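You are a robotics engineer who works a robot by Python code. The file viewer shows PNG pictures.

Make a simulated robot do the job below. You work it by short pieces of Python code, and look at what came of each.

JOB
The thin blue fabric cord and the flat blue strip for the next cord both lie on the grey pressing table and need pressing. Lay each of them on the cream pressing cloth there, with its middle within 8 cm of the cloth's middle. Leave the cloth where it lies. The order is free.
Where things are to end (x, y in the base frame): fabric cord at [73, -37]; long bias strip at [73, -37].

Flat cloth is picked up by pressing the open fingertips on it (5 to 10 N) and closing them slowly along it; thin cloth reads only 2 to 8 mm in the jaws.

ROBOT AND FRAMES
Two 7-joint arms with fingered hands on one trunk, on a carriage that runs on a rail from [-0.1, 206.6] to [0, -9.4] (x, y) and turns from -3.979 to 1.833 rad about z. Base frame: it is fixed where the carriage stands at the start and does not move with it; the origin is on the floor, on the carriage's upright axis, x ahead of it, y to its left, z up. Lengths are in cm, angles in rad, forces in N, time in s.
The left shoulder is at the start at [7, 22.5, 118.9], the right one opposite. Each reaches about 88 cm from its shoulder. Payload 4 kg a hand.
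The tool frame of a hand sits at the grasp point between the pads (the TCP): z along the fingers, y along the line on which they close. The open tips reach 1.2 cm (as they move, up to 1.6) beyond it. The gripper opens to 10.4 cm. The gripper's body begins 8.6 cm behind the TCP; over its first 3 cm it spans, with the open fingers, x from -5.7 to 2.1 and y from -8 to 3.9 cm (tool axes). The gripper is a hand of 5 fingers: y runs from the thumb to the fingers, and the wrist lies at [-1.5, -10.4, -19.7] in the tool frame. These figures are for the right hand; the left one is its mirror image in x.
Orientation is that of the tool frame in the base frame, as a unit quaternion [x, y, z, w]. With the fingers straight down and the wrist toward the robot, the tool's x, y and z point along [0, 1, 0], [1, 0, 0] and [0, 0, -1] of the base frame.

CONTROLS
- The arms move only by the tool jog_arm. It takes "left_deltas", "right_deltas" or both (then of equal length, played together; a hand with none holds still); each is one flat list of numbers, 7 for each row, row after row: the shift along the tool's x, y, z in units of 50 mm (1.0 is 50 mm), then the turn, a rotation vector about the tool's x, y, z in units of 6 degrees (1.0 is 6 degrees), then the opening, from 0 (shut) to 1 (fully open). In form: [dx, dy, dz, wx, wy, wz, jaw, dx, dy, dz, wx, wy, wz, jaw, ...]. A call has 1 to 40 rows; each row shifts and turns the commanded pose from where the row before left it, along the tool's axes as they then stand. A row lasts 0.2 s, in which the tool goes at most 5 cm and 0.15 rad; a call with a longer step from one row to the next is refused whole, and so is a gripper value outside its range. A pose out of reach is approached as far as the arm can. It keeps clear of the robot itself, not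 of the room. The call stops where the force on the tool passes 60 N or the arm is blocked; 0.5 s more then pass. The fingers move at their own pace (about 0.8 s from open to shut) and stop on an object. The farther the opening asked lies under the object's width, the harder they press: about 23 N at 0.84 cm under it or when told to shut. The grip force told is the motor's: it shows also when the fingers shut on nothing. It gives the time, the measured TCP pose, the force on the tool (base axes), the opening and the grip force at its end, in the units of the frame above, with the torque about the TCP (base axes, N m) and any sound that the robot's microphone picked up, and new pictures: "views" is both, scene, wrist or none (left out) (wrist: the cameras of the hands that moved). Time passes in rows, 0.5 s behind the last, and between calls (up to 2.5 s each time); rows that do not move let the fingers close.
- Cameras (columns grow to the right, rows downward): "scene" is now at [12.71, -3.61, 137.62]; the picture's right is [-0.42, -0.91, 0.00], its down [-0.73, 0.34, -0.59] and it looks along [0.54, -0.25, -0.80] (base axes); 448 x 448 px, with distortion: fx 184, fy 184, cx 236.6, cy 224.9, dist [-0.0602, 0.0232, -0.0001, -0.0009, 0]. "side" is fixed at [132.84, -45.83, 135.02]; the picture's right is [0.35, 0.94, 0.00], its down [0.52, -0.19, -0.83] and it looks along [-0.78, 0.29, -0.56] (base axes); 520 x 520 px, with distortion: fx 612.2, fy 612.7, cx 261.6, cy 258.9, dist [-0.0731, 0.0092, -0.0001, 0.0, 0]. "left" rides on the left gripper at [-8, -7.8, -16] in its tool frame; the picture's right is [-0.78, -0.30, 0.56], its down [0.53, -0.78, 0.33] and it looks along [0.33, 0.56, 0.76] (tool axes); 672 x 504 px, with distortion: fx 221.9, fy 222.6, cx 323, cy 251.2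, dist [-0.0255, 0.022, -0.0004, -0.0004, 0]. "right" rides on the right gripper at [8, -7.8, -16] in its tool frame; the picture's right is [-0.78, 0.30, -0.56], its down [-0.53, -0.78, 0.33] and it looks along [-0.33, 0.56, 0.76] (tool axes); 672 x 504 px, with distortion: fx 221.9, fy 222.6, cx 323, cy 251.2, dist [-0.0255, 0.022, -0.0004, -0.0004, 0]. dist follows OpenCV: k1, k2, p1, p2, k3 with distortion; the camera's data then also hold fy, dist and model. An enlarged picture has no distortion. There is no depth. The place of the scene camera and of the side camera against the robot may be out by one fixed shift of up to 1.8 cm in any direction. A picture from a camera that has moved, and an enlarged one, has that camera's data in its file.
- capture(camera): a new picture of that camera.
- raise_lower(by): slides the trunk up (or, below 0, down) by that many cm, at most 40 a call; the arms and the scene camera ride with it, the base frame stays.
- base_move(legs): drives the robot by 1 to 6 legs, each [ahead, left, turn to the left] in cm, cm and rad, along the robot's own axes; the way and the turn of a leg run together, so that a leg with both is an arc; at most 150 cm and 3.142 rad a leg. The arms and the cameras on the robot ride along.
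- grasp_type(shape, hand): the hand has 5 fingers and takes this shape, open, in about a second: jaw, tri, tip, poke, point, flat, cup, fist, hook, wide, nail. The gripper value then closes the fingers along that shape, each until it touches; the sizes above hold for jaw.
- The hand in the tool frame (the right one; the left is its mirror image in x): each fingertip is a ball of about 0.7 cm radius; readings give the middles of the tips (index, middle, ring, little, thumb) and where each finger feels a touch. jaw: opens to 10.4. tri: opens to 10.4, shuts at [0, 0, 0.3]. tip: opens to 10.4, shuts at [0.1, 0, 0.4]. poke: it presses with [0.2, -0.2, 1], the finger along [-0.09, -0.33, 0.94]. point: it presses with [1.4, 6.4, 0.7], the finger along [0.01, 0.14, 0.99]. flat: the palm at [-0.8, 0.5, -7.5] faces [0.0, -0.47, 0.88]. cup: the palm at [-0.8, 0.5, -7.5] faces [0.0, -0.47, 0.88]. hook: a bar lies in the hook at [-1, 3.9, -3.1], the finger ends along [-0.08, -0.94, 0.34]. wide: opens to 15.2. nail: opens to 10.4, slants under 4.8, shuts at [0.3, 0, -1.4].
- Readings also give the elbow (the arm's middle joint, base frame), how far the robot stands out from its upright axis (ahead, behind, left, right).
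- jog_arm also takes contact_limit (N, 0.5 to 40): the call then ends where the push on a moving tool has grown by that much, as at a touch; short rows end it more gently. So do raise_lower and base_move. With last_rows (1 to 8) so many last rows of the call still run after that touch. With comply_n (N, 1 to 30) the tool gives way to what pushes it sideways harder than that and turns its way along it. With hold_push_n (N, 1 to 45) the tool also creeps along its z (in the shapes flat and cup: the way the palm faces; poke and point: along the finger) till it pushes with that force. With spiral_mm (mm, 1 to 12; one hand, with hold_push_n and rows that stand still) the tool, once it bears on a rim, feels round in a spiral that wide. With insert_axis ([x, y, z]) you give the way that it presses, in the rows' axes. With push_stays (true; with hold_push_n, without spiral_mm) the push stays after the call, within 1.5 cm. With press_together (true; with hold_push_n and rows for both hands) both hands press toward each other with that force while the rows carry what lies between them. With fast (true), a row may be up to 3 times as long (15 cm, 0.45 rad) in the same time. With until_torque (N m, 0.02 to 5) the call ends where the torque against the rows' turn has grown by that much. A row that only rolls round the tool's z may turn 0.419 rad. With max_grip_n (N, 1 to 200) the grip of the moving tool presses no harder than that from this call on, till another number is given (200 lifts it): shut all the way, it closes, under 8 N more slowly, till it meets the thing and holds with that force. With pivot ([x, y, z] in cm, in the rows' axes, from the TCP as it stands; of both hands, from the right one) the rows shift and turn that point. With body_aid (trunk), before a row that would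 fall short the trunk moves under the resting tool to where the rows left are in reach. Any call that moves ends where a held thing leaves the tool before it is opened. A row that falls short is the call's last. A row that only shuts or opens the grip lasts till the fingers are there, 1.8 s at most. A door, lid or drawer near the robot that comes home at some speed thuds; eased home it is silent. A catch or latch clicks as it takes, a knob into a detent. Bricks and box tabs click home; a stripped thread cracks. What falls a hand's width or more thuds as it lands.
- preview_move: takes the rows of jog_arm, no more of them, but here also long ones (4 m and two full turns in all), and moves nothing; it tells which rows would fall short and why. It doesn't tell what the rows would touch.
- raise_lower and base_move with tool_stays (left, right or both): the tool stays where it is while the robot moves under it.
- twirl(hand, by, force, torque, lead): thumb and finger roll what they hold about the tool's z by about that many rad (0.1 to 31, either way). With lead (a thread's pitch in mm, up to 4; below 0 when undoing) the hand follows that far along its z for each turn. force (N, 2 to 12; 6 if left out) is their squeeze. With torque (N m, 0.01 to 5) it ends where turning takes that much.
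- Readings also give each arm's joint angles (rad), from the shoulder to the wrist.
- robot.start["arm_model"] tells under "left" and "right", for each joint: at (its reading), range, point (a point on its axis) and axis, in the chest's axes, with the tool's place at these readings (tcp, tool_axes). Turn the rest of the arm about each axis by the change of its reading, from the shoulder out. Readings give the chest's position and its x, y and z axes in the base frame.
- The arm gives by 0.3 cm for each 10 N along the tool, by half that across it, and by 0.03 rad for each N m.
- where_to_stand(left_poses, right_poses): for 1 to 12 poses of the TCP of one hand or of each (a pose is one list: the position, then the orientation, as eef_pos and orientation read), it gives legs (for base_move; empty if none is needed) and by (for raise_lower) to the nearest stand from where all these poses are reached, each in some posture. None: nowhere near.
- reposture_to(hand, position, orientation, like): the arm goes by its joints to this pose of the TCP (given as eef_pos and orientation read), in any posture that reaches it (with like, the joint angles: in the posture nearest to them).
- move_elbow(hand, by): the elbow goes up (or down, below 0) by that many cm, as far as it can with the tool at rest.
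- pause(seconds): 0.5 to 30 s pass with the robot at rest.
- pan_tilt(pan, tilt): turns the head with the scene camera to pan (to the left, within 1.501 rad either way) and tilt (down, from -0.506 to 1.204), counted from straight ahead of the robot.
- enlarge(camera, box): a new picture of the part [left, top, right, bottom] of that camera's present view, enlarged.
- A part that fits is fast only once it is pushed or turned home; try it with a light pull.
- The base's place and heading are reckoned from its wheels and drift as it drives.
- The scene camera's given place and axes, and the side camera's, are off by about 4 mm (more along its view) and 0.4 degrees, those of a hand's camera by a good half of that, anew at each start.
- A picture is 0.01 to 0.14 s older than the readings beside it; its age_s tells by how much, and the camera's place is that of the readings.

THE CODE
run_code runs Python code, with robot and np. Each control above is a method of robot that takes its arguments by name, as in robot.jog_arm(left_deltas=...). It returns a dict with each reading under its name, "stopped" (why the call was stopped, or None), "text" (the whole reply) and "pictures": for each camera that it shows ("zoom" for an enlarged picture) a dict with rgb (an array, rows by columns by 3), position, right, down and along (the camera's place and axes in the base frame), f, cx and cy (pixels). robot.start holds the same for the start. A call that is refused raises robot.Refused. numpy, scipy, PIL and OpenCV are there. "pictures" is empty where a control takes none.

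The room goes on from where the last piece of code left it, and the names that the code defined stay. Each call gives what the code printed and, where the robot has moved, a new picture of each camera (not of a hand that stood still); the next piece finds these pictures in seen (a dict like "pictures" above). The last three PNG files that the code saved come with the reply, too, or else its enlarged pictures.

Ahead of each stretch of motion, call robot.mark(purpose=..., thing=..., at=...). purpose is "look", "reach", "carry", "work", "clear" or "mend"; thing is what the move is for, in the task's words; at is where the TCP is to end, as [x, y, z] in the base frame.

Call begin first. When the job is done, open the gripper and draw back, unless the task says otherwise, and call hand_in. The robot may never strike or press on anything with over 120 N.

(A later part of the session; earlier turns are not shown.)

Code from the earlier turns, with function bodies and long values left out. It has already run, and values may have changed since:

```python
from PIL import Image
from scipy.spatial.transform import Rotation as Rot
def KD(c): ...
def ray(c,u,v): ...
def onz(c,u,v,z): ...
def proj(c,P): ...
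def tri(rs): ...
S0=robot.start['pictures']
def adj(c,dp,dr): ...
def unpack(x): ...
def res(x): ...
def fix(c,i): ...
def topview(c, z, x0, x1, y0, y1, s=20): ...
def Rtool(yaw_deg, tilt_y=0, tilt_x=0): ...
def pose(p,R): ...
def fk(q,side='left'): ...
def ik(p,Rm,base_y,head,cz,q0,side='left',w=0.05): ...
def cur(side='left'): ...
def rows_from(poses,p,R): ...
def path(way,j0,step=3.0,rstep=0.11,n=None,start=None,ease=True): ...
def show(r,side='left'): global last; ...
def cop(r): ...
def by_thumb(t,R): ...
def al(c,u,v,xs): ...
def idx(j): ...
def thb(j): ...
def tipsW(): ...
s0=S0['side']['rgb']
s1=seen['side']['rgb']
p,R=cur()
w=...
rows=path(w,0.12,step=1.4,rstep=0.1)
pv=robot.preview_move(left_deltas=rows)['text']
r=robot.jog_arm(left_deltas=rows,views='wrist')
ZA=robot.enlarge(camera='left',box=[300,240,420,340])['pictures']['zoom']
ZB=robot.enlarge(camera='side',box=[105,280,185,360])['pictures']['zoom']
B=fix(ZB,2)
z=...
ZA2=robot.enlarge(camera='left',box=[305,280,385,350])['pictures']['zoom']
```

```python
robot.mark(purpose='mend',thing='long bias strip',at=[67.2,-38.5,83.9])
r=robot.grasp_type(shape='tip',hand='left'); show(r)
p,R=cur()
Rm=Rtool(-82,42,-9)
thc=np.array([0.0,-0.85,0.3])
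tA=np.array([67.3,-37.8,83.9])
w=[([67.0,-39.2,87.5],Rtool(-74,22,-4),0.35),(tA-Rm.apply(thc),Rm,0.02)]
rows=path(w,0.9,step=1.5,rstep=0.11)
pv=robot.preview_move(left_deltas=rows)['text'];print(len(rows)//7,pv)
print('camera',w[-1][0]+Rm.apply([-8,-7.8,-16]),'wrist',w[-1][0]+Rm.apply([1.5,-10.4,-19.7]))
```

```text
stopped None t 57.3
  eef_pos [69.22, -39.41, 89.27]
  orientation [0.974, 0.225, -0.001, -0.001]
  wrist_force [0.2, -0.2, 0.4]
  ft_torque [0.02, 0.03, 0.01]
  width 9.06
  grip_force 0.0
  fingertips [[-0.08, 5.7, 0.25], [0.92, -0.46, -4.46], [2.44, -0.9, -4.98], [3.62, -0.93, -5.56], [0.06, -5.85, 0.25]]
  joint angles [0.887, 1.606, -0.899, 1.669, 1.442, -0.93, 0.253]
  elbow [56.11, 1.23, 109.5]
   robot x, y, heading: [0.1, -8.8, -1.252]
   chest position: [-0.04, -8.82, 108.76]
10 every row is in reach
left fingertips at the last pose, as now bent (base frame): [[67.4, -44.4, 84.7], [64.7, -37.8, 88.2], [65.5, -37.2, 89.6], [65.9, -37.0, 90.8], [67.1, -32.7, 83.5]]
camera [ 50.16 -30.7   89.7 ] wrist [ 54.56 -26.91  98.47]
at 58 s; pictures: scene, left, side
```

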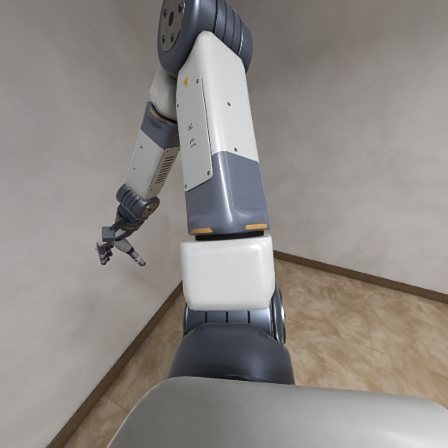

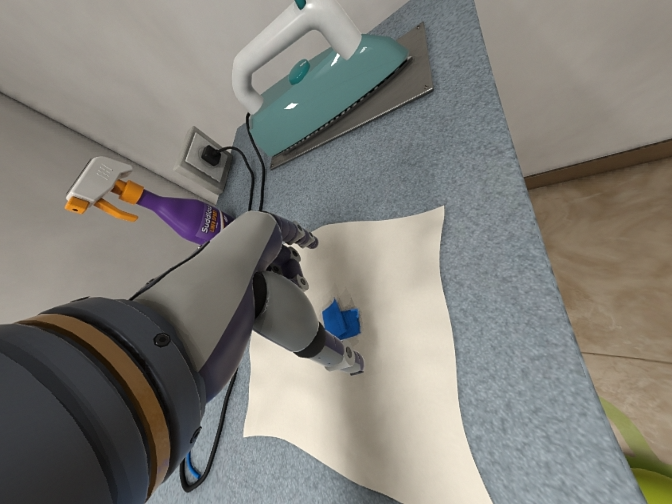

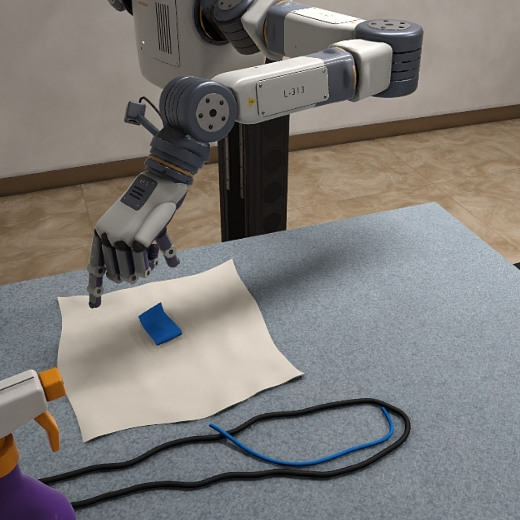

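```python
r=robot.jog_arm(left_deltas=rows,views='wrist'); show(r); print(tipsW())
ZA=robot.enlarge(camera='left',box=[270,230,410,360])['pictures']['zoom']
ZB=robot.enlarge(camera='side',box=[105,270,195,360])['pictures']['zoom']
B=fix(ZB,2)
```

```text
stopped None t 62.0
  eef_pos [67.27, -38.52, 84.3]
  orientation [0.93, 0.038, 0.363, 0.048]
  wrist_force [-0.7, -0.4, 0.1]
  ft_torque [0.02, 0.0, -0.02]
  width 0.18
  grip_force 0.1
  fingertips [[-0.16, 0.68, 0.38], [0.9, -0.43, -4.71], [2.55, -0.69, -5.49], [3.6, -0.84, -6.17], [0.0, -0.99, 0.34]]
  joint angles [0.717, 1.681, -1.119, 2.059, 0.269, -0.742, 0.67]
  elbow [55.82, 2.82, 111.1]
   left joints allow a turn about the tool's z of: [3.665, -1.745]
   robot x, y, heading: [0.1, -8.8, -1.252]
   chest position: [-0.04, -8.83, 108.76]
[[ 67.43 -39.24  83.99]
 [ 64.72 -37.71  88.3 ]
 [ 65.39 -37.23  89.95]
 [ 65.69 -36.93  91.13]
 [ 67.47 -37.56  83.94]]
at 62 s; pictures: scene, left, side, 094_zoom.png, 095_zoom.png
```

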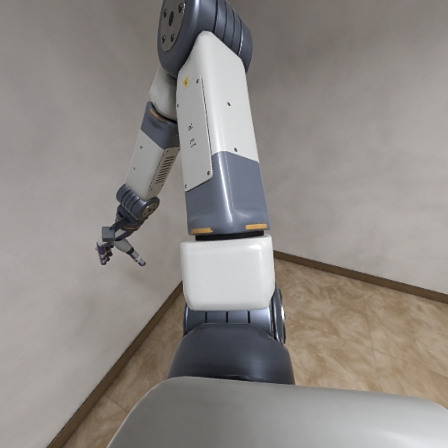

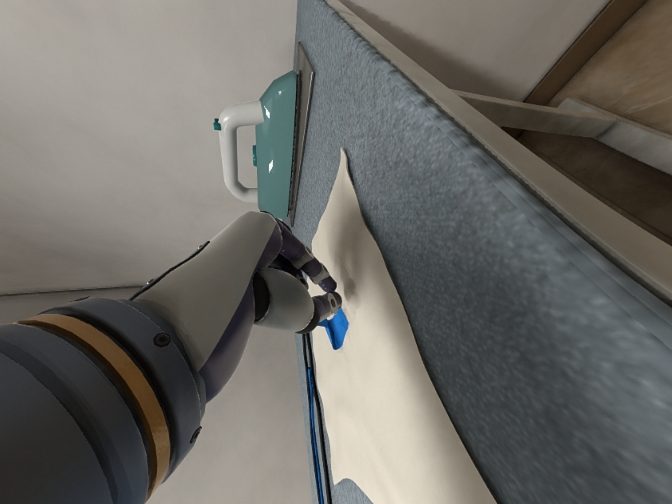

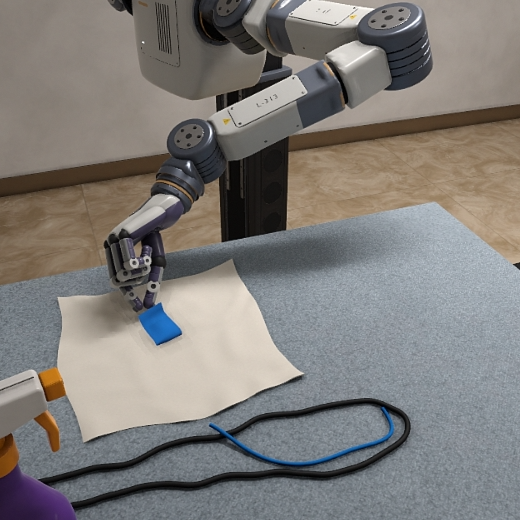

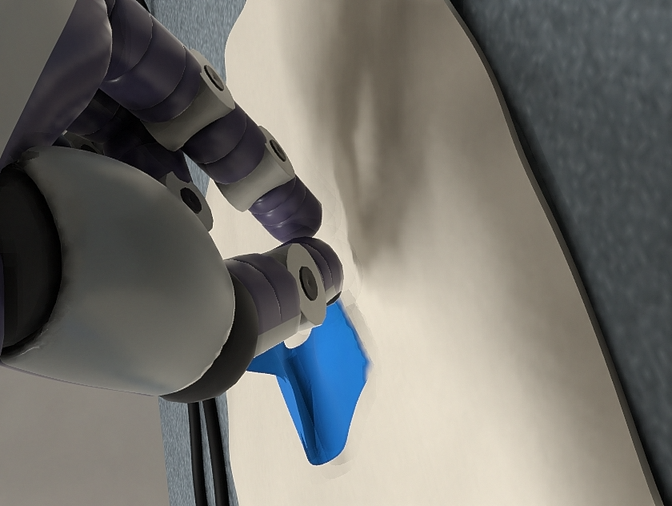

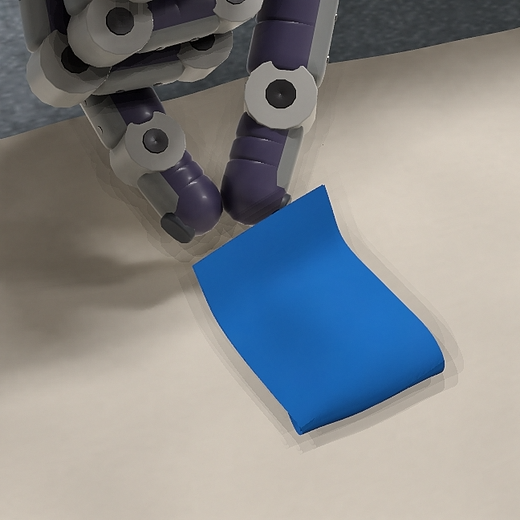

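```python
print('A knee +y',tri([ray(ZA,277,375),ray(B,350,252)]))
print('ridge +y',tri([ray(ZA,318,463),ray(B,444,368)]))
Zold=ZA2
print('B end +y',tri([ray(ZA,368,370),ray(Zold,452,385)]))
print('B end -y',tri([ray(ZA,340,302),ray(Zold,430,205)]))
for z in (84,84.5,85,85.5): q=onz(B,325,185,z); print(q,proj(ZA,q))
print('tips in side',proj(B,tipsW()[[0,4]]),'in hand',proj(ZA,tipsW()[[0,4]]))
```

```text
A knee +y (array([ 70.78, -36.52,  83.92]), [0.13156544194714195, 0.1315654419471442])
ridge +y (array([ 73.73, -35.09,  82.46]), [0.016961307546571307, 0.01696130754657515])
B end +y (array([ 69.37, -36.2 ,  82.11]), [0.08953550532145205, 0.08953550532145275])
B end -y (array([ 69.89, -38.46,  82.15]), [0.4401790144149095, 0.44017901441491064])
[ 68.34 -36.41  84.  ] [[299.   350.53]]
[ 68.99 -36.51  84.5 ] [[270.35 358.8 ]]
[ 69.64 -36.6   85.  ] [[242.94 366.72]]
[ 70.29 -36.7   85.5 ] [[216.68 374.3 ]]
tips in side [[195.06 188.86]
 [267.95 176.07]] in hand [[283.87 216.17]
 [300.57 285.  ]]
at 62 s; pictures: none, as the robot has not moved
```

```python
robot.mark(purpose='mend',thing='long bias strip',at=[70.2,-38.3,83.6])
p,R=cur(); t=tipsW()[4]; off=p-t
pts_=[[68.2,-37.5,83.75],[69.0,-37.45,83.6],[69.7,-37.4,83.52],[70.25,-37.35,83.45],[70.45,-37.35,83.33],[70.5,-37.35,83.21],[70.5,-37.35,83.1],[70.5,-37.35,83.0],[70.5,-37.35,82.9],[70.5,-37.35,82.8]]
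rows=rows_from([(np.array(q)+off,R,0.02) for q in pts_],p,R)
r=robot.jog_arm(left_deltas=rows,views='wrist',contact_limit=2.5); show(r); print(tipsW())
ZA=robot.enlarge(camera='left',box=[270,230,410,360])['pictures']['zoom']
ZB=robot.enlarge(camera='side',box=[105,270,195,360])['pictures']['zoom']
```

```text
stopped None t 64.6
  eef_pos [70.23, -38.43, 83.29]
  orientation [0.93, 0.038, 0.363, 0.048]
  wrist_force [0.4, 0.3, 1.2]
  ft_torque [0.04, -0.01, 0.01]
  width 0.05
  grip_force 0.0
  fingertips [[-0.16, 0.72, 0.35], [0.9, -0.43, -4.71], [2.55, -0.69, -5.49], [3.6, -0.84, -6.17], [0.0, -0.99, 0.34]]
  joint angles [0.703, 1.67, -1.126, 1.958, 0.267, -0.649, 0.658]
  elbow [55.69, 2.43, 110.68]
   left_touch: [-, -, -, -, [-0.33, -1.36, 1.28]]
   left joints allow a turn about the tool's z of: [0.175, -1.92]
   robot x, y, heading: [0.1, -8.8, -1.252]
   chest position: [-0.06, -8.82, 108.76]
[[ 70.38 -39.18  83.01]
 [ 67.68 -37.62  87.29]
 [ 68.35 -37.14  88.94]
 [ 68.65 -36.84  90.12]
 [ 70.43 -37.47  82.93]]
at 65 s; pictures: scene, left, side, 098_zoom.png, 099_zoom.png
```

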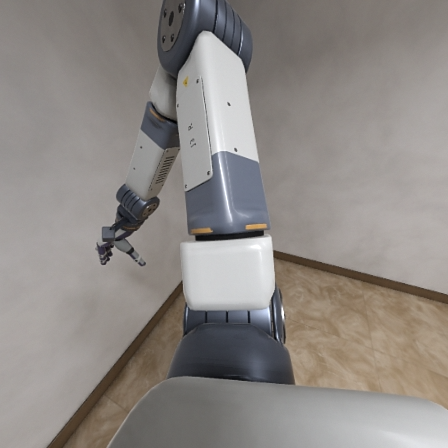

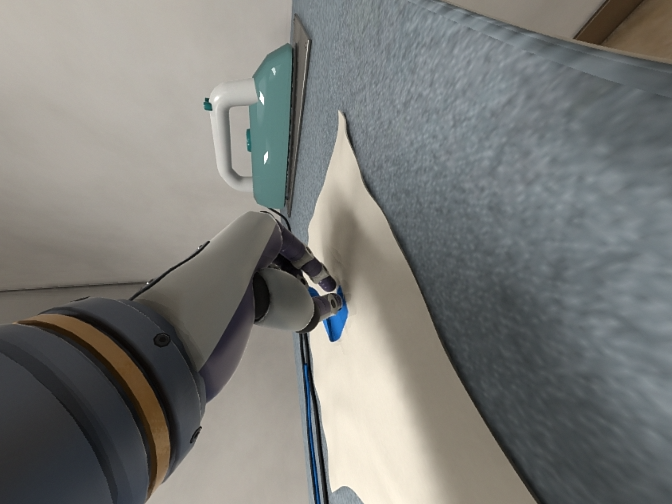

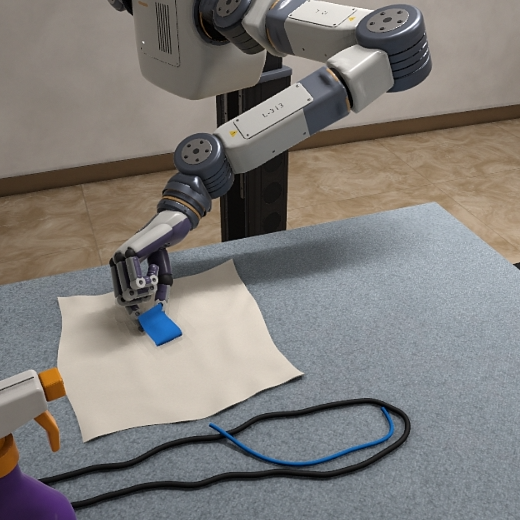

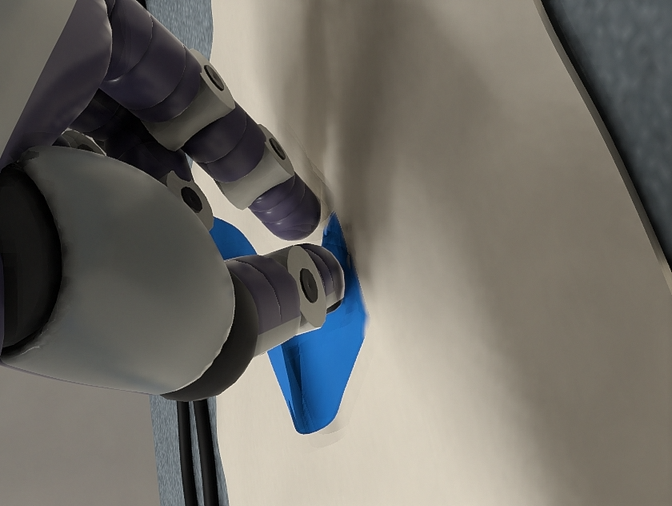

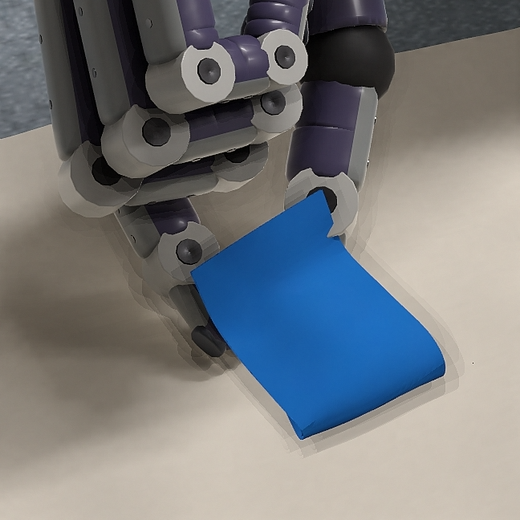

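```python
robot.mark(purpose='mend',thing='long bias strip',at=[71.3,-37.1,83.5])
ax=np.array([-np.sin(np.radians(8)),np.cos(np.radians(8)),0])
def Rbook(yaw,lean,roll): return Rot.from_rotvec(-np.radians(lean)*ax)*Rtool(yaw,0,roll)
def nail(j): return np.array([-0.35,-1.26-5.05*j,1.27-0.15*j])
p,R=cur(); piv=p+R.apply(nail(0.02)); print('pivot',piv)
K=np.array([[-82,42,-9],[-60,38,-5],[-37,31,-2],[-14,24,0],[8,18,0]],float)
poses=[]
n=16
for k in range(1,n+1):
    u=k/n*4; a=[np.interp(u,range(5),K[:,i]) for i in range(3)]
    Rk=Rbook(*a); poses.append((piv-Rk.apply(nail(0.02)),Rk,0.02))
rows=[0,0,0,0,0,0,0.02]*3+rows_from(poses,p,R)
pv=robot.preview_move(left_deltas=rows)['text'];print(pv)
if pv.startswith('every'):
    r=robot.jog_arm(left_deltas=rows,views='wrist',hold_push_n=3.5); show(r); print(tipsW())
    ZA=robot.enlarge(camera='left',box=[270,220,410,350])['pictures']['zoom']
    ZB=robot.enlarge(camera='side',box=[110,265,210,365])['pictures']['zoom']
```

```text
pivot [ 70.78 -37.19  81.97]
every row is in reach
left fingertips at the last pose, as now bent (base frame): [[72.5, -36.7, 83.3], [69.7, -36.1, 87.8], [68.9, -34.5, 88.5], [68.5, -33.5, 89.1], [70.9, -36.8, 82.9]]
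stopped None t 68.9
  eef_pos [71.76, -36.68, 83.58]
  orientation [0.649, 0.745, 0.118, 0.103]
  wrist_force [1.4, -1.1, 2.4]
  ft_torque [-0.02, 0.01, 0.04]
  width 0.25
  grip_force 0.0
  fingertips [[-0.16, 0.72, 0.35], [0.9, -0.43, -4.71], [2.55, -0.69, -5.49], [3.6, -0.84, -6.17], [0.0, -0.96, 0.24]]
  joint angles [0.799, 1.33, -0.963, 1.796, 0.442, -1.705, 1.796]
  elbow [56.94, -5.56, 102.97]
   left joints allow a turn about the tool's z of: [4.363, -1.396]
   robot x, y, heading: [0.1, -8.8, -1.252]
   chest position: [-0.07, -8.83, 108.76]
[[ 72.57 -36.73  83.47]
 [ 69.79 -36.04  87.93]
 [ 69.08 -34.48  88.59]
 [ 68.58 -33.48  89.19]
 [ 70.93 -36.8   83.05]]
at 69 s; pictures: scene, left, side, 103_zoom.png, 104_zoom.png
```

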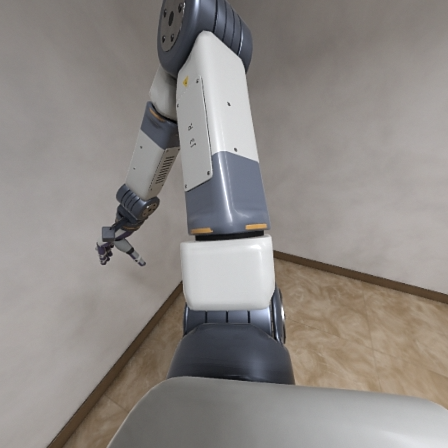

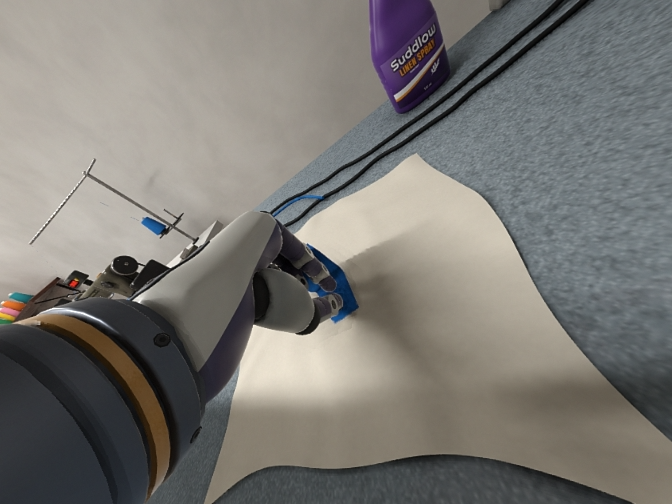

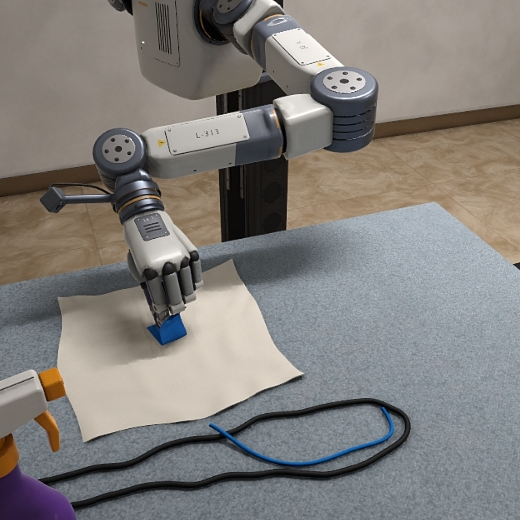

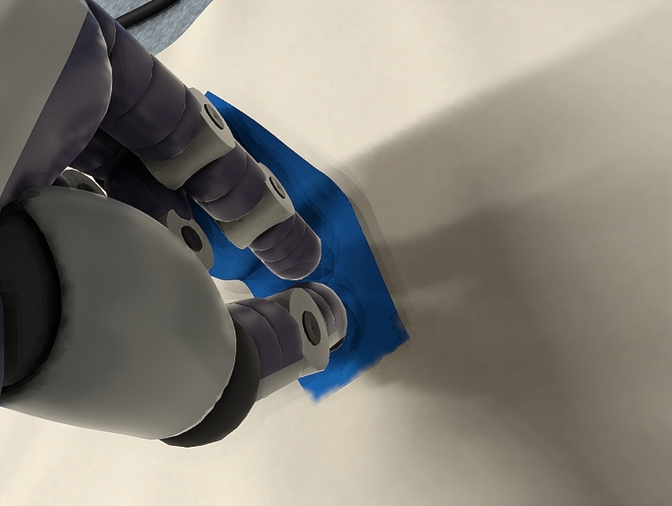

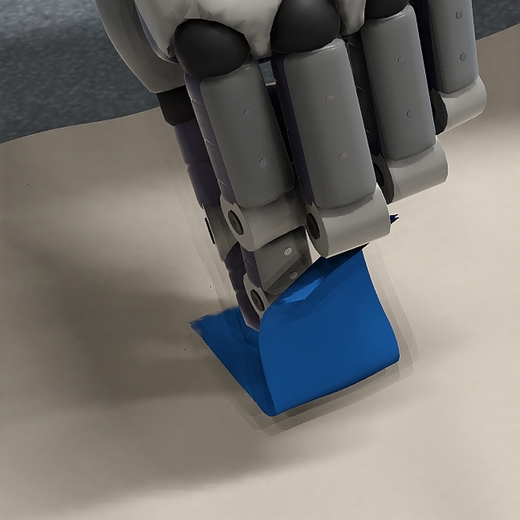

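```python
robot.mark(purpose='mend',thing='long bias strip',at=[75.3,-36.5,83.5])
p,R=cur(); piv=p+R.apply(nail(0.02)); print('pivot',piv)
poses=[]
for j in np.linspace(0.02,0.66,15)[1:]:
    D=1.7+10.1*(j-0.02); Rk=Rbook(8,np.degrees(np.arcsin(0.5/D)),0)
    poses.append((piv-Rk.apply(nail(j)),Rk,float(j)))
rows=rows_from(poses,p,R)+[0,0,0,0,0,0,0.66]*3
pv=robot.preview_move(left_deltas=rows)['text'];print(pv)
if pv.startswith('every'):
    r=robot.jog_arm(left_deltas=rows,views='wrist',hold_push_n=3.5); show(r); print(tipsW())
    ZA=robot.enlarge(camera='left',box=[260,210,430,380])['pictures']['zoom']
    ZB=robot.enlarge(camera='side',box=[120,280,220,380])['pictures']['zoom']
```

```text
pivot [ 70.91 -37.15  81.95]
every row is in reach
left fingertips at the last pose, as now bent (base frame): [[76.1, -36.2, 82.9], [74.5, -35.4, 87.9], [73.9, -33.9, 88.7], [73.6, -32.8, 89.4], [74.3, -36.3, 82.9]]
stopped None t 72.9
  eef_pos [75.26, -36.21, 83.44]
  orientation [0.658, 0.752, 0.022, 0.02]
  wrist_force [-2.4, -0.5, 4.0]
  ft_torque [-0.05, 0.17, 0.02]
  width 6.85
  grip_force 0.0
  fingertips [[0.0, 4.11, 0.4], [0.9, -0.43, -4.71], [2.55, -0.69, -5.49], [3.6, -0.84, -6.17], [-0.01, -4.33, 0.24]]
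  joint angles [0.824, 1.365, -0.876, 1.592, 0.723, -1.536, 1.592]
  elbow [57.15, -4.97, 103.86]
   left_mean force: [-1.04, 0.05, 3.17]
   right_mean force: [0.12, -0.31, 0.0]
   left joints allow a turn about the tool's z of: [2.793, -1.92]
   robot x, y, heading: [0.1, -8.8, -1.252]
   chest position: [-0.06, -9.0, 108.8]
[[ 79.35 -35.66  83.29]
 [ 74.44 -35.41  88.12]
 [ 73.91 -33.81  88.88]
 [ 73.59 -32.79  89.55]
 [ 70.99 -36.79  82.94]]
at 73 s; pictures: scene, left, side, 108_zoom.png, 109_zoom.png
```

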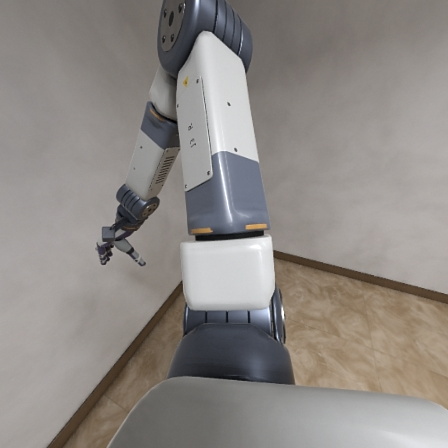

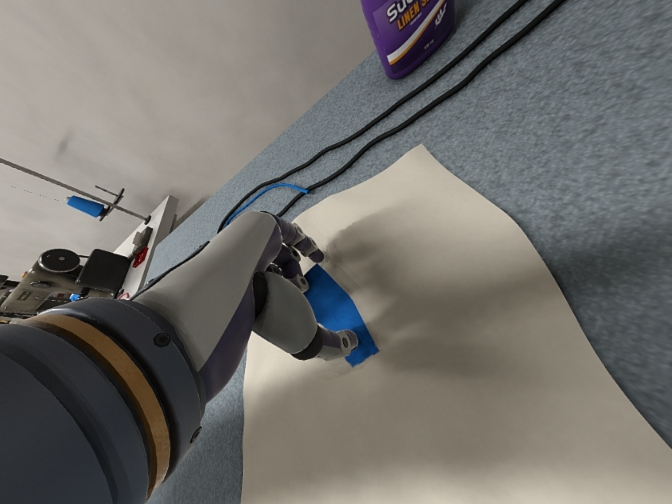

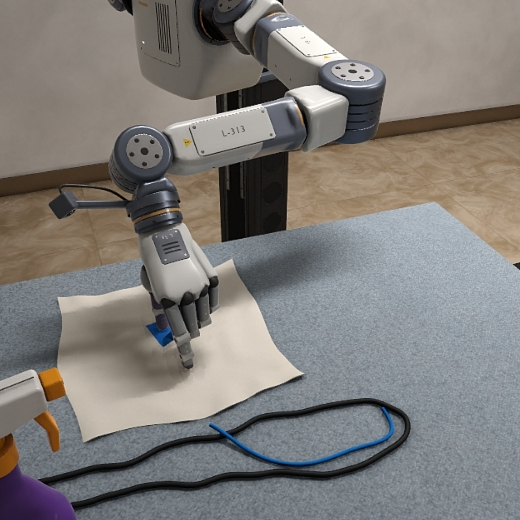

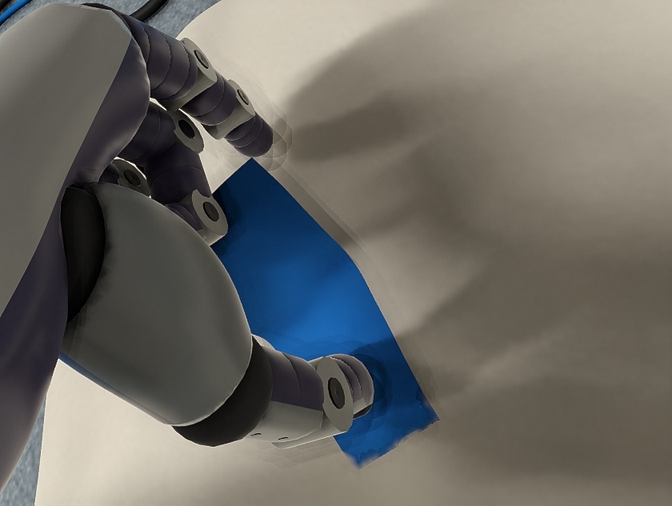

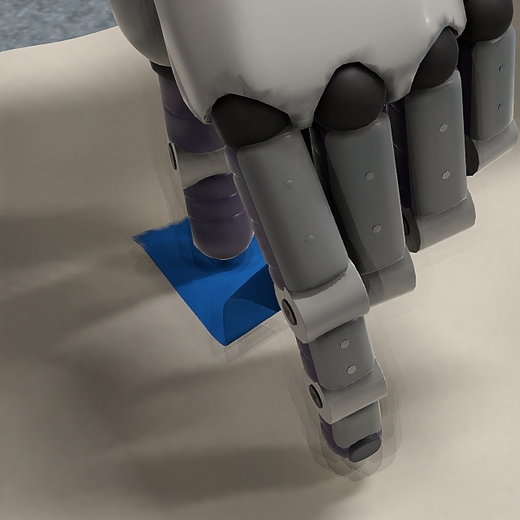

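```python
B=fix(ZB,2)
print('ridge -y',tri([ray(ZA,360,268),ray(B,225,343)]))
print('B end -y',tri([ray(ZA,438,420),ray(B,132,237)]), onz(ZA,358,468,82.1))
o,d=ray(ZA,252,158)
for L in np.arange(14,23,1.0):
    q=o+d*L; print(q,proj(B,q)[0],np.linalg.norm(q-np.array([74.3,-38.4,82.2])))
z=robot.enlarge(camera='side',box=[140,305,200,365])
z=robot.enlarge(camera='left',box=[285,245,375,325])
```

```text
ridge -y (array([ 74.38, -37.78,  81.73]), [0.06622298448897519, 0.06622298448897139])
B end -y (array([ 69.94, -39.06,  82.01]), [0.027232430862816754, 0.027232430862810103]) [ 69.33 -36.64  82.1 ]
[ 74.81 -39.09  88.62] [142.45 144.36] 6.47705605069392
[ 75.32 -38.63  87.89] [170.04 178.15] 5.786592423484907
[ 75.84 -38.18  87.16] [197.52 211.81] 5.197792672590465
[ 76.35 -37.72  86.43] [224.9  245.33] 4.748625638954638
[ 76.86 -37.27  85.7 ] [252.17 278.73] 4.481276854942075
[ 77.37 -36.81  84.97] [279.34 312.  ] 4.428796568182116
[ 77.88 -36.36  84.24] [306.4  345.14] 4.598547143831834
[ 78.39 -35.9   83.51] [333.36 378.16] 4.967799575843021
[ 78.9  -35.44  82.79] [360.21 411.04] 5.496492464967849
at 73 s; pictures: 111_zoom.png, 112_zoom.png
```

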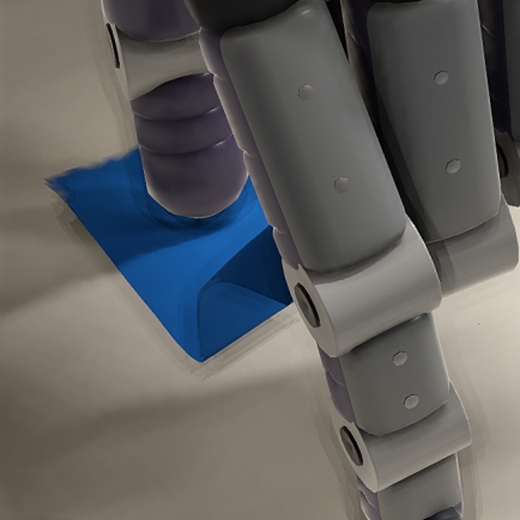

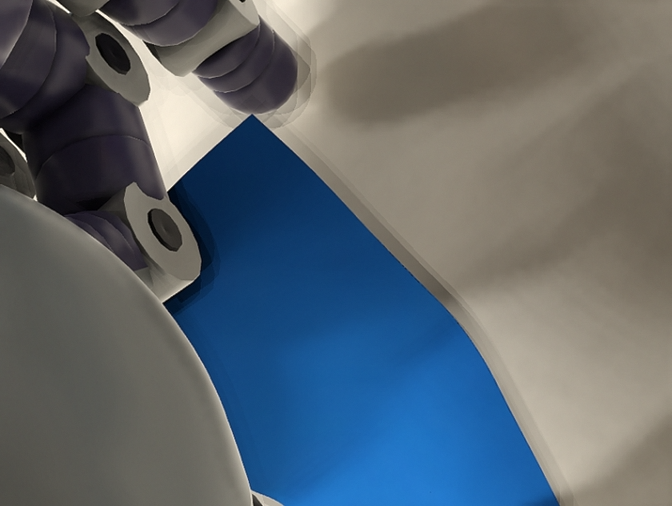

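```python
robot.mark(purpose='mend',thing='long bias strip',at=[73.3,-36.5,83.3])
p,R=cur(); piv=p+R.apply(nail(0.66)); print('pivot',piv)
seq=[(9,.66),(16,.66),(22,.66),(26,.61),(28,.53),(28,.45),(25,.38),(19,.33),(13,.33),(7,.33),(3,.33),(0,.33)]
poses=[]
for a,j in seq:
    Rk=Rbook(8,a,0); poses.append((piv-Rk.apply(nail(j)),Rk,float(j)))
rows=rows_from(poses,p,R)+[0,0,0,0,0,0,0.33]*10
pv=robot.preview_move(left_deltas=rows)['text'];print(pv)
if pv.startswith('every'):
    r=robot.jog_arm(left_deltas=rows,views='wrist',hold_push_n=4); show(r); print(tipsW(),cop(r))
    ZA=robot.enlarge(camera='left',box=[260,210,430,380])['pictures']['zoom']
    ZB=robot.enlarge(camera='side',box=[120,280,220,380])['pictures']['zoom']
```

```text
pivot [ 70.83 -37.16  82.  ]
every row is in reach
left fingertips at the last pose, as now bent (base frame): [[77.8, -35.8, 82.7], [73.2, -35.6, 87.8], [72.6, -34.0, 88.6], [72.4, -33.0, 89.3], [69.5, -37.0, 82.7]]
stopped None t 77.6
  eef_pos [73.7, -36.39, 83.27]
  orientation [0.653, 0.757, 0.002, -0.001]
  wrist_force [1.5, 0.3, 5.1]
  ft_torque [-0.03, 0.07, 0.0]
  width 3.35
  grip_force 0.1
  fingertips [[0.02, 2.41, 0.41], [0.9, -0.43, -4.71], [2.59, -0.7, -5.63], [3.6, -0.84, -6.17], [0.11, -2.51, 0.34]]
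  joint angles [0.801, 1.351, -0.829, 1.599, 0.771, -1.576, 1.588]
  elbow [56.86, -5.36, 103.62]
   left_mean force: [0.24, 0.0, 3.61]
   right_mean force: [-0.08, 0.07, -0.25]
   left joints allow a turn about the tool's z of: [2.967, -1.92]
   robot x, y, heading: [0.1, -8.8, -1.252]
   chest position: [-0.04, -8.98, 108.8]
[[ 76.08 -36.01  82.86]
 [ 73.14 -35.58  87.98]
 [ 72.62 -33.96  88.91]
 [ 72.33 -32.98  89.45]
 [ 71.2  -36.65  82.93]] (array([ 0.1 ,  1.54, -5.1 ]), array([-0.4 , -1.79]))
at 78 s; pictures: scene, left, side, 115_zoom.png, 116_zoom.png
```

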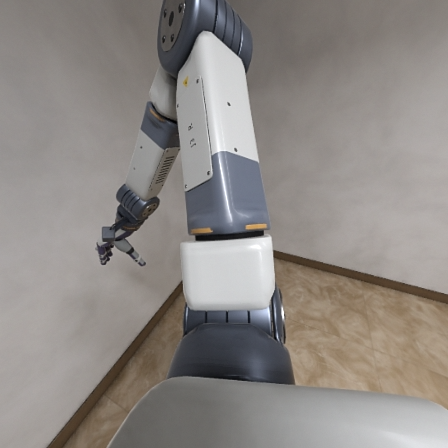

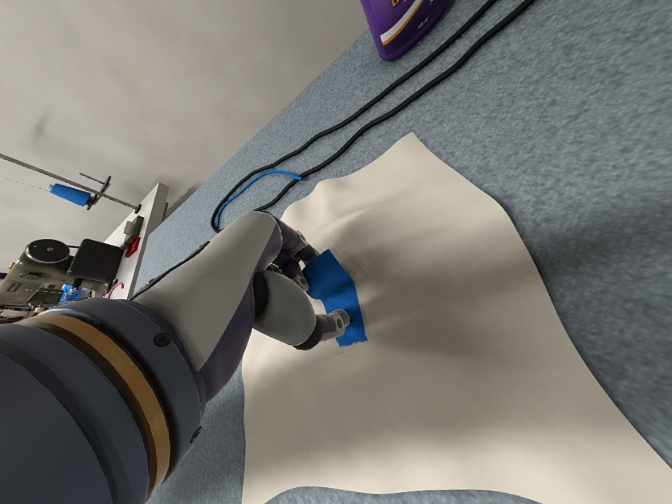

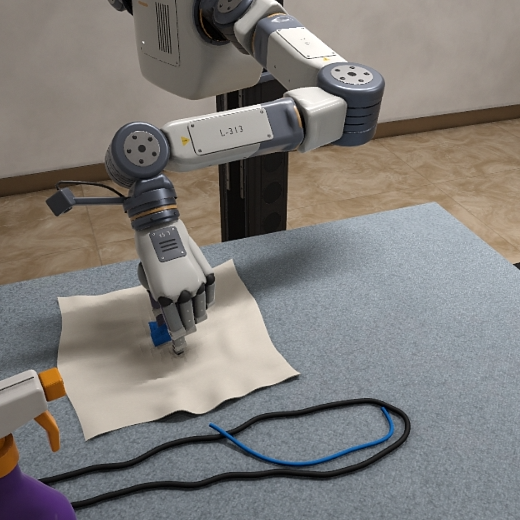

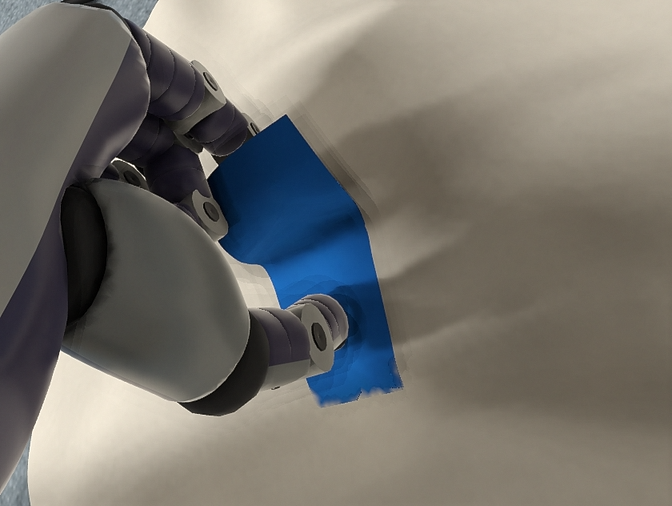

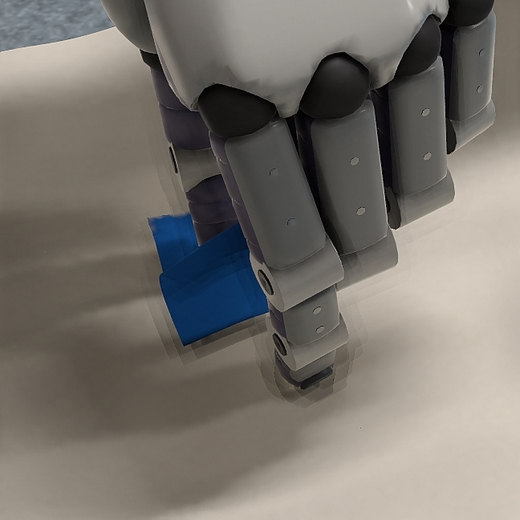

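```python
robot.mark(purpose='clear',thing='long bias strip',at=[73.7,-36.4,90.5])
p,R=cur()
poses=[(p+[0,0,dz],R,j) for dz,j in [(0.7,.33),(1.6,.33),(2.8,.4),(4.2,.4),(5.6,.4),(6.7,.4),(7.3,.4)]]
r=robot.jog_arm(left_deltas=rows_from(poses,p,R),views='wrist'); show(r)
ZA=robot.enlarge(camera='left',box=[300,240,430,350])['pictures']['zoom']
ZB=robot.enlarge(camera='side',box=[120,280,220,380])['pictures']['zoom']
s0=S0['side']['rgb'];s1=r['pictures'].get('side',robot.capture(camera='side')['pictures']['side'])['rgb']
Image.fromarray(np.hstack([s0[230:460,30:330],s1[230:460,30:330]])).resize((1500,575),Image.BICUBIC).save('a.png')
Image.fromarray(ZA['rgb']).save('z2.png');Image.fromarray(ZB['rgb']).save('z3.png')
```

```text
stopped None t 79.4
  eef_pos [73.55, -36.41, 90.38]
  orientation [0.653, 0.757, 0.002, -0.001]
  wrist_force [0.0, 0.1, -0.1]
  ft_torque [0.0, 0.0, 0.03]
  width 4.07
  grip_force 0.2
  fingertips [[-0.04, 2.84, 0.43], [0.9, -0.43, -4.71], [2.59, -0.7, -5.63], [3.6, -0.84, -6.17], [0.05, -2.94, 0.27]]
  joint angles [0.915, 1.356, -0.756, 1.62, 0.791, -1.73, 1.482]
  elbow [57.01, -5.45, 104.66]
   left joints allow a turn about the tool's z of: [2.793, -1.745]
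   robot x, y, heading: [0.1, -8.8, -1.252]
   chest position: [0.06, -8.95, 108.78]
at 80 s; pictures: scene, left, side, a.png, z2.png, z3.png
```

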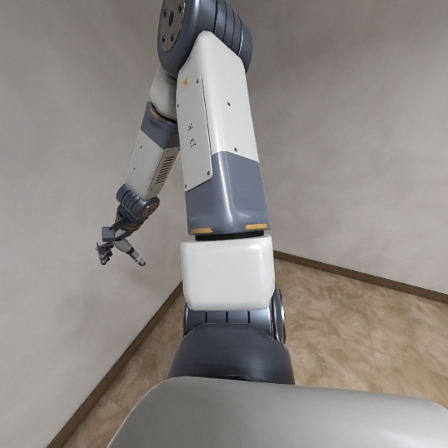

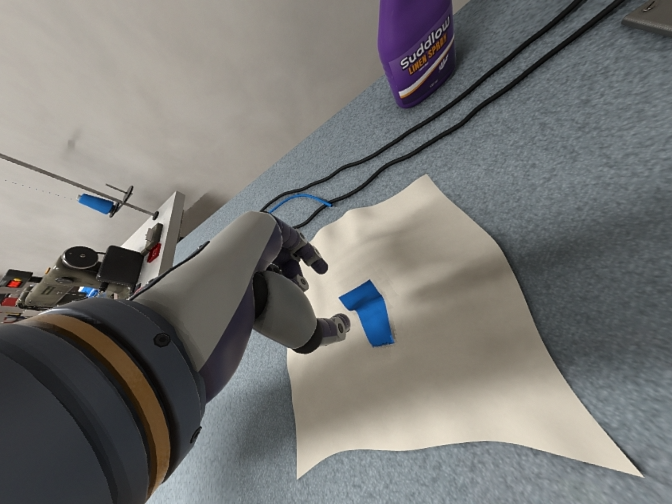

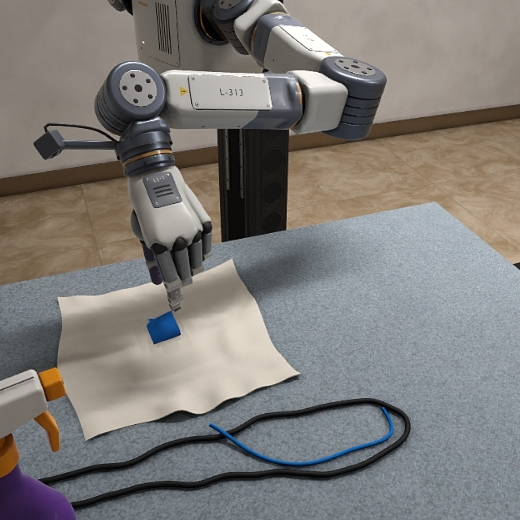

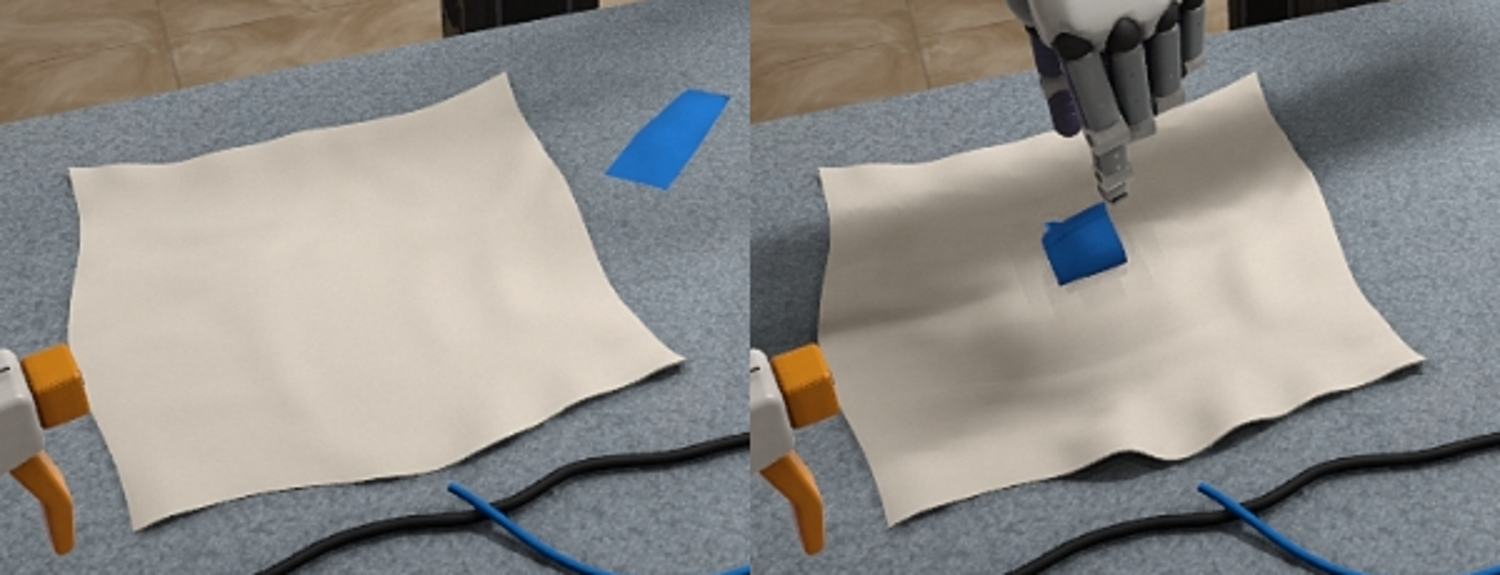

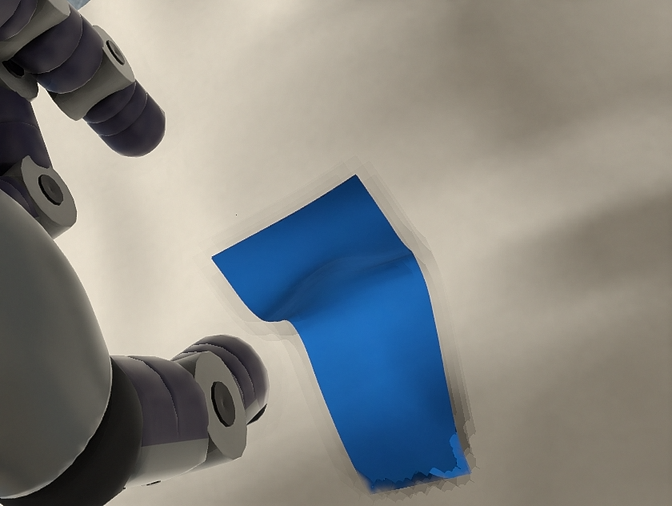

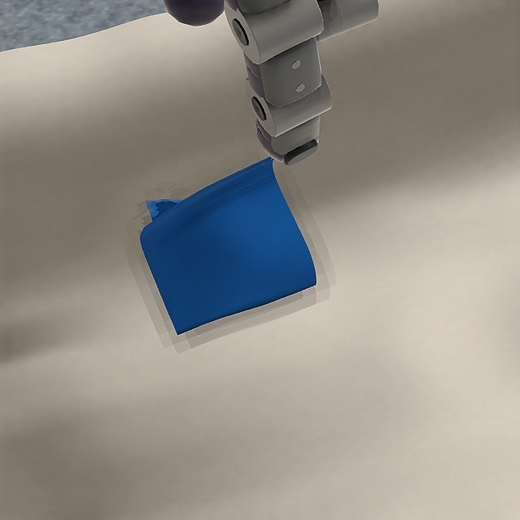

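```python
B=fix(ZB,2)
for nm,a,b in [('A top -y',(356,175),(141,235)),('A top +y',(212,258),(272,158)),('ridge -y',(413,252),(178,334)),('ridge +y',(296,328),(315,284)),('B end -y',(470,472),(148,202)),('A knee +y',(258,317),(278,190))]:
    print(nm,tri([ray(ZA,*a),ray(B,*b)]))
print(onz(ZA,372,492,82.1))
Image.fromarray(topview(seen['left'],82.1,55,102,-55,-18,16)).save('a.png')
```

```text
A top -y (array([ 74.86, -39.27,  86.11]), [0.15200488974332851, 0.15200488974331686])
A top +y (array([ 74.04, -35.88,  86.88]), [0.18806345027095545, 0.1880634502709564])
ridge -y (array([ 74.06, -38.7 ,  82.14]), [0.07679149108778599, 0.07679149108778854])
ridge +y (array([ 73.28, -35.14,  82.02]), [0.057271439163503045, 0.057271439163506715])
B end -y (array([ 69.06, -38.41,  82.3 ]), [0.0667803570233681, 0.0667803570233726])
A knee +y (array([ 73.02, -35.69,  85.03]), [0.13702495883988416, 0.13702495883989238])
[ 69.18 -35.93  82.1 ]
at 80 s; pictures: a.png
```

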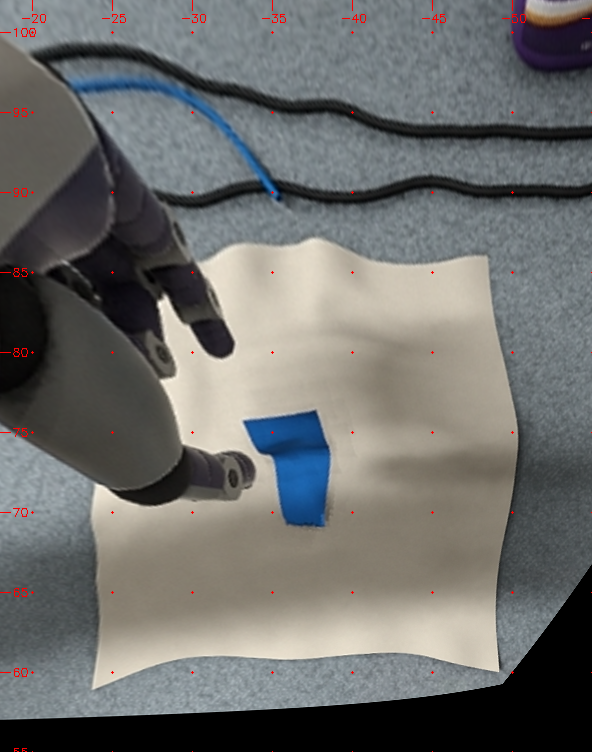

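```python
robot.mark(purpose='mend',thing='long bias strip',at=[73.7,-36.95,83.3])
p,R=cur(); Rq=Rtool(10)
poses=[([72.7,-36.8,89.5],Rq,0.25),([71.9,-37.15,88.2],Rq,0.1),([71.7,-37.2,87.1],Rq,0.1),([71.95,-37.15,86.2],Rq,0.1),([72.4,-37.1,85.6],Rq,0.1),([72.85,-37.05,85.1],Rq,0.1),([73.25,-37,84.6],Rq,0.1),([73.55,-36.95,84.15],Rq,0.1),([73.7,-36.95,83.8],Rq,0.1),([73.7,-36.95,83.6],Rq,0.1)]
r=robot.jog_arm(left_deltas=rows_from(poses,p,R),views='wrist'); show(r); print(tipsW())
ZA=robot.enlarge(camera='left',box=[270,220,410,350])['pictures']['zoom']
ZB=robot.enlarge(camera='side',box=[120,280,220,380])['pictures']['zoom']
```

```text
stopped None t 82.0
  eef_pos [73.77, -37.03, 83.62]
  orientation [0.645, 0.764, 0.002, 0.0]
  wrist_force [0.1, -0.7, 0.5]
  ft_torque [-0.01, -0.01, 0.0]
  width 0.94
  grip_force 0.0
  fingertips [[-0.07, 1.17, 0.33], [0.9, -0.43, -4.71], [2.4, -0.64, -5.48], [3.67, -0.78, -6.23], [-0.04, -1.31, 0.28]]
  joint angles [0.798, 1.323, -0.796, 1.583, 0.75, -1.609, 1.588]
  elbow [57.05, -5.54, 102.76]
   left joints allow a turn about the tool's z of: [2.967, -1.745]
   robot x, y, heading: [0.1, -8.8, -1.252]
   chest position: [0.06, -8.95, 108.78]
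[[ 74.94 -36.9   83.29]
 [ 73.18 -36.23  88.33]
 [ 72.72 -34.79  89.1 ]
 [ 72.37 -33.56  89.86]
 [ 72.49 -37.29  83.34]]
at 82 s; pictures: scene, left, side, 124_zoom.png, 125_zoom.png
```

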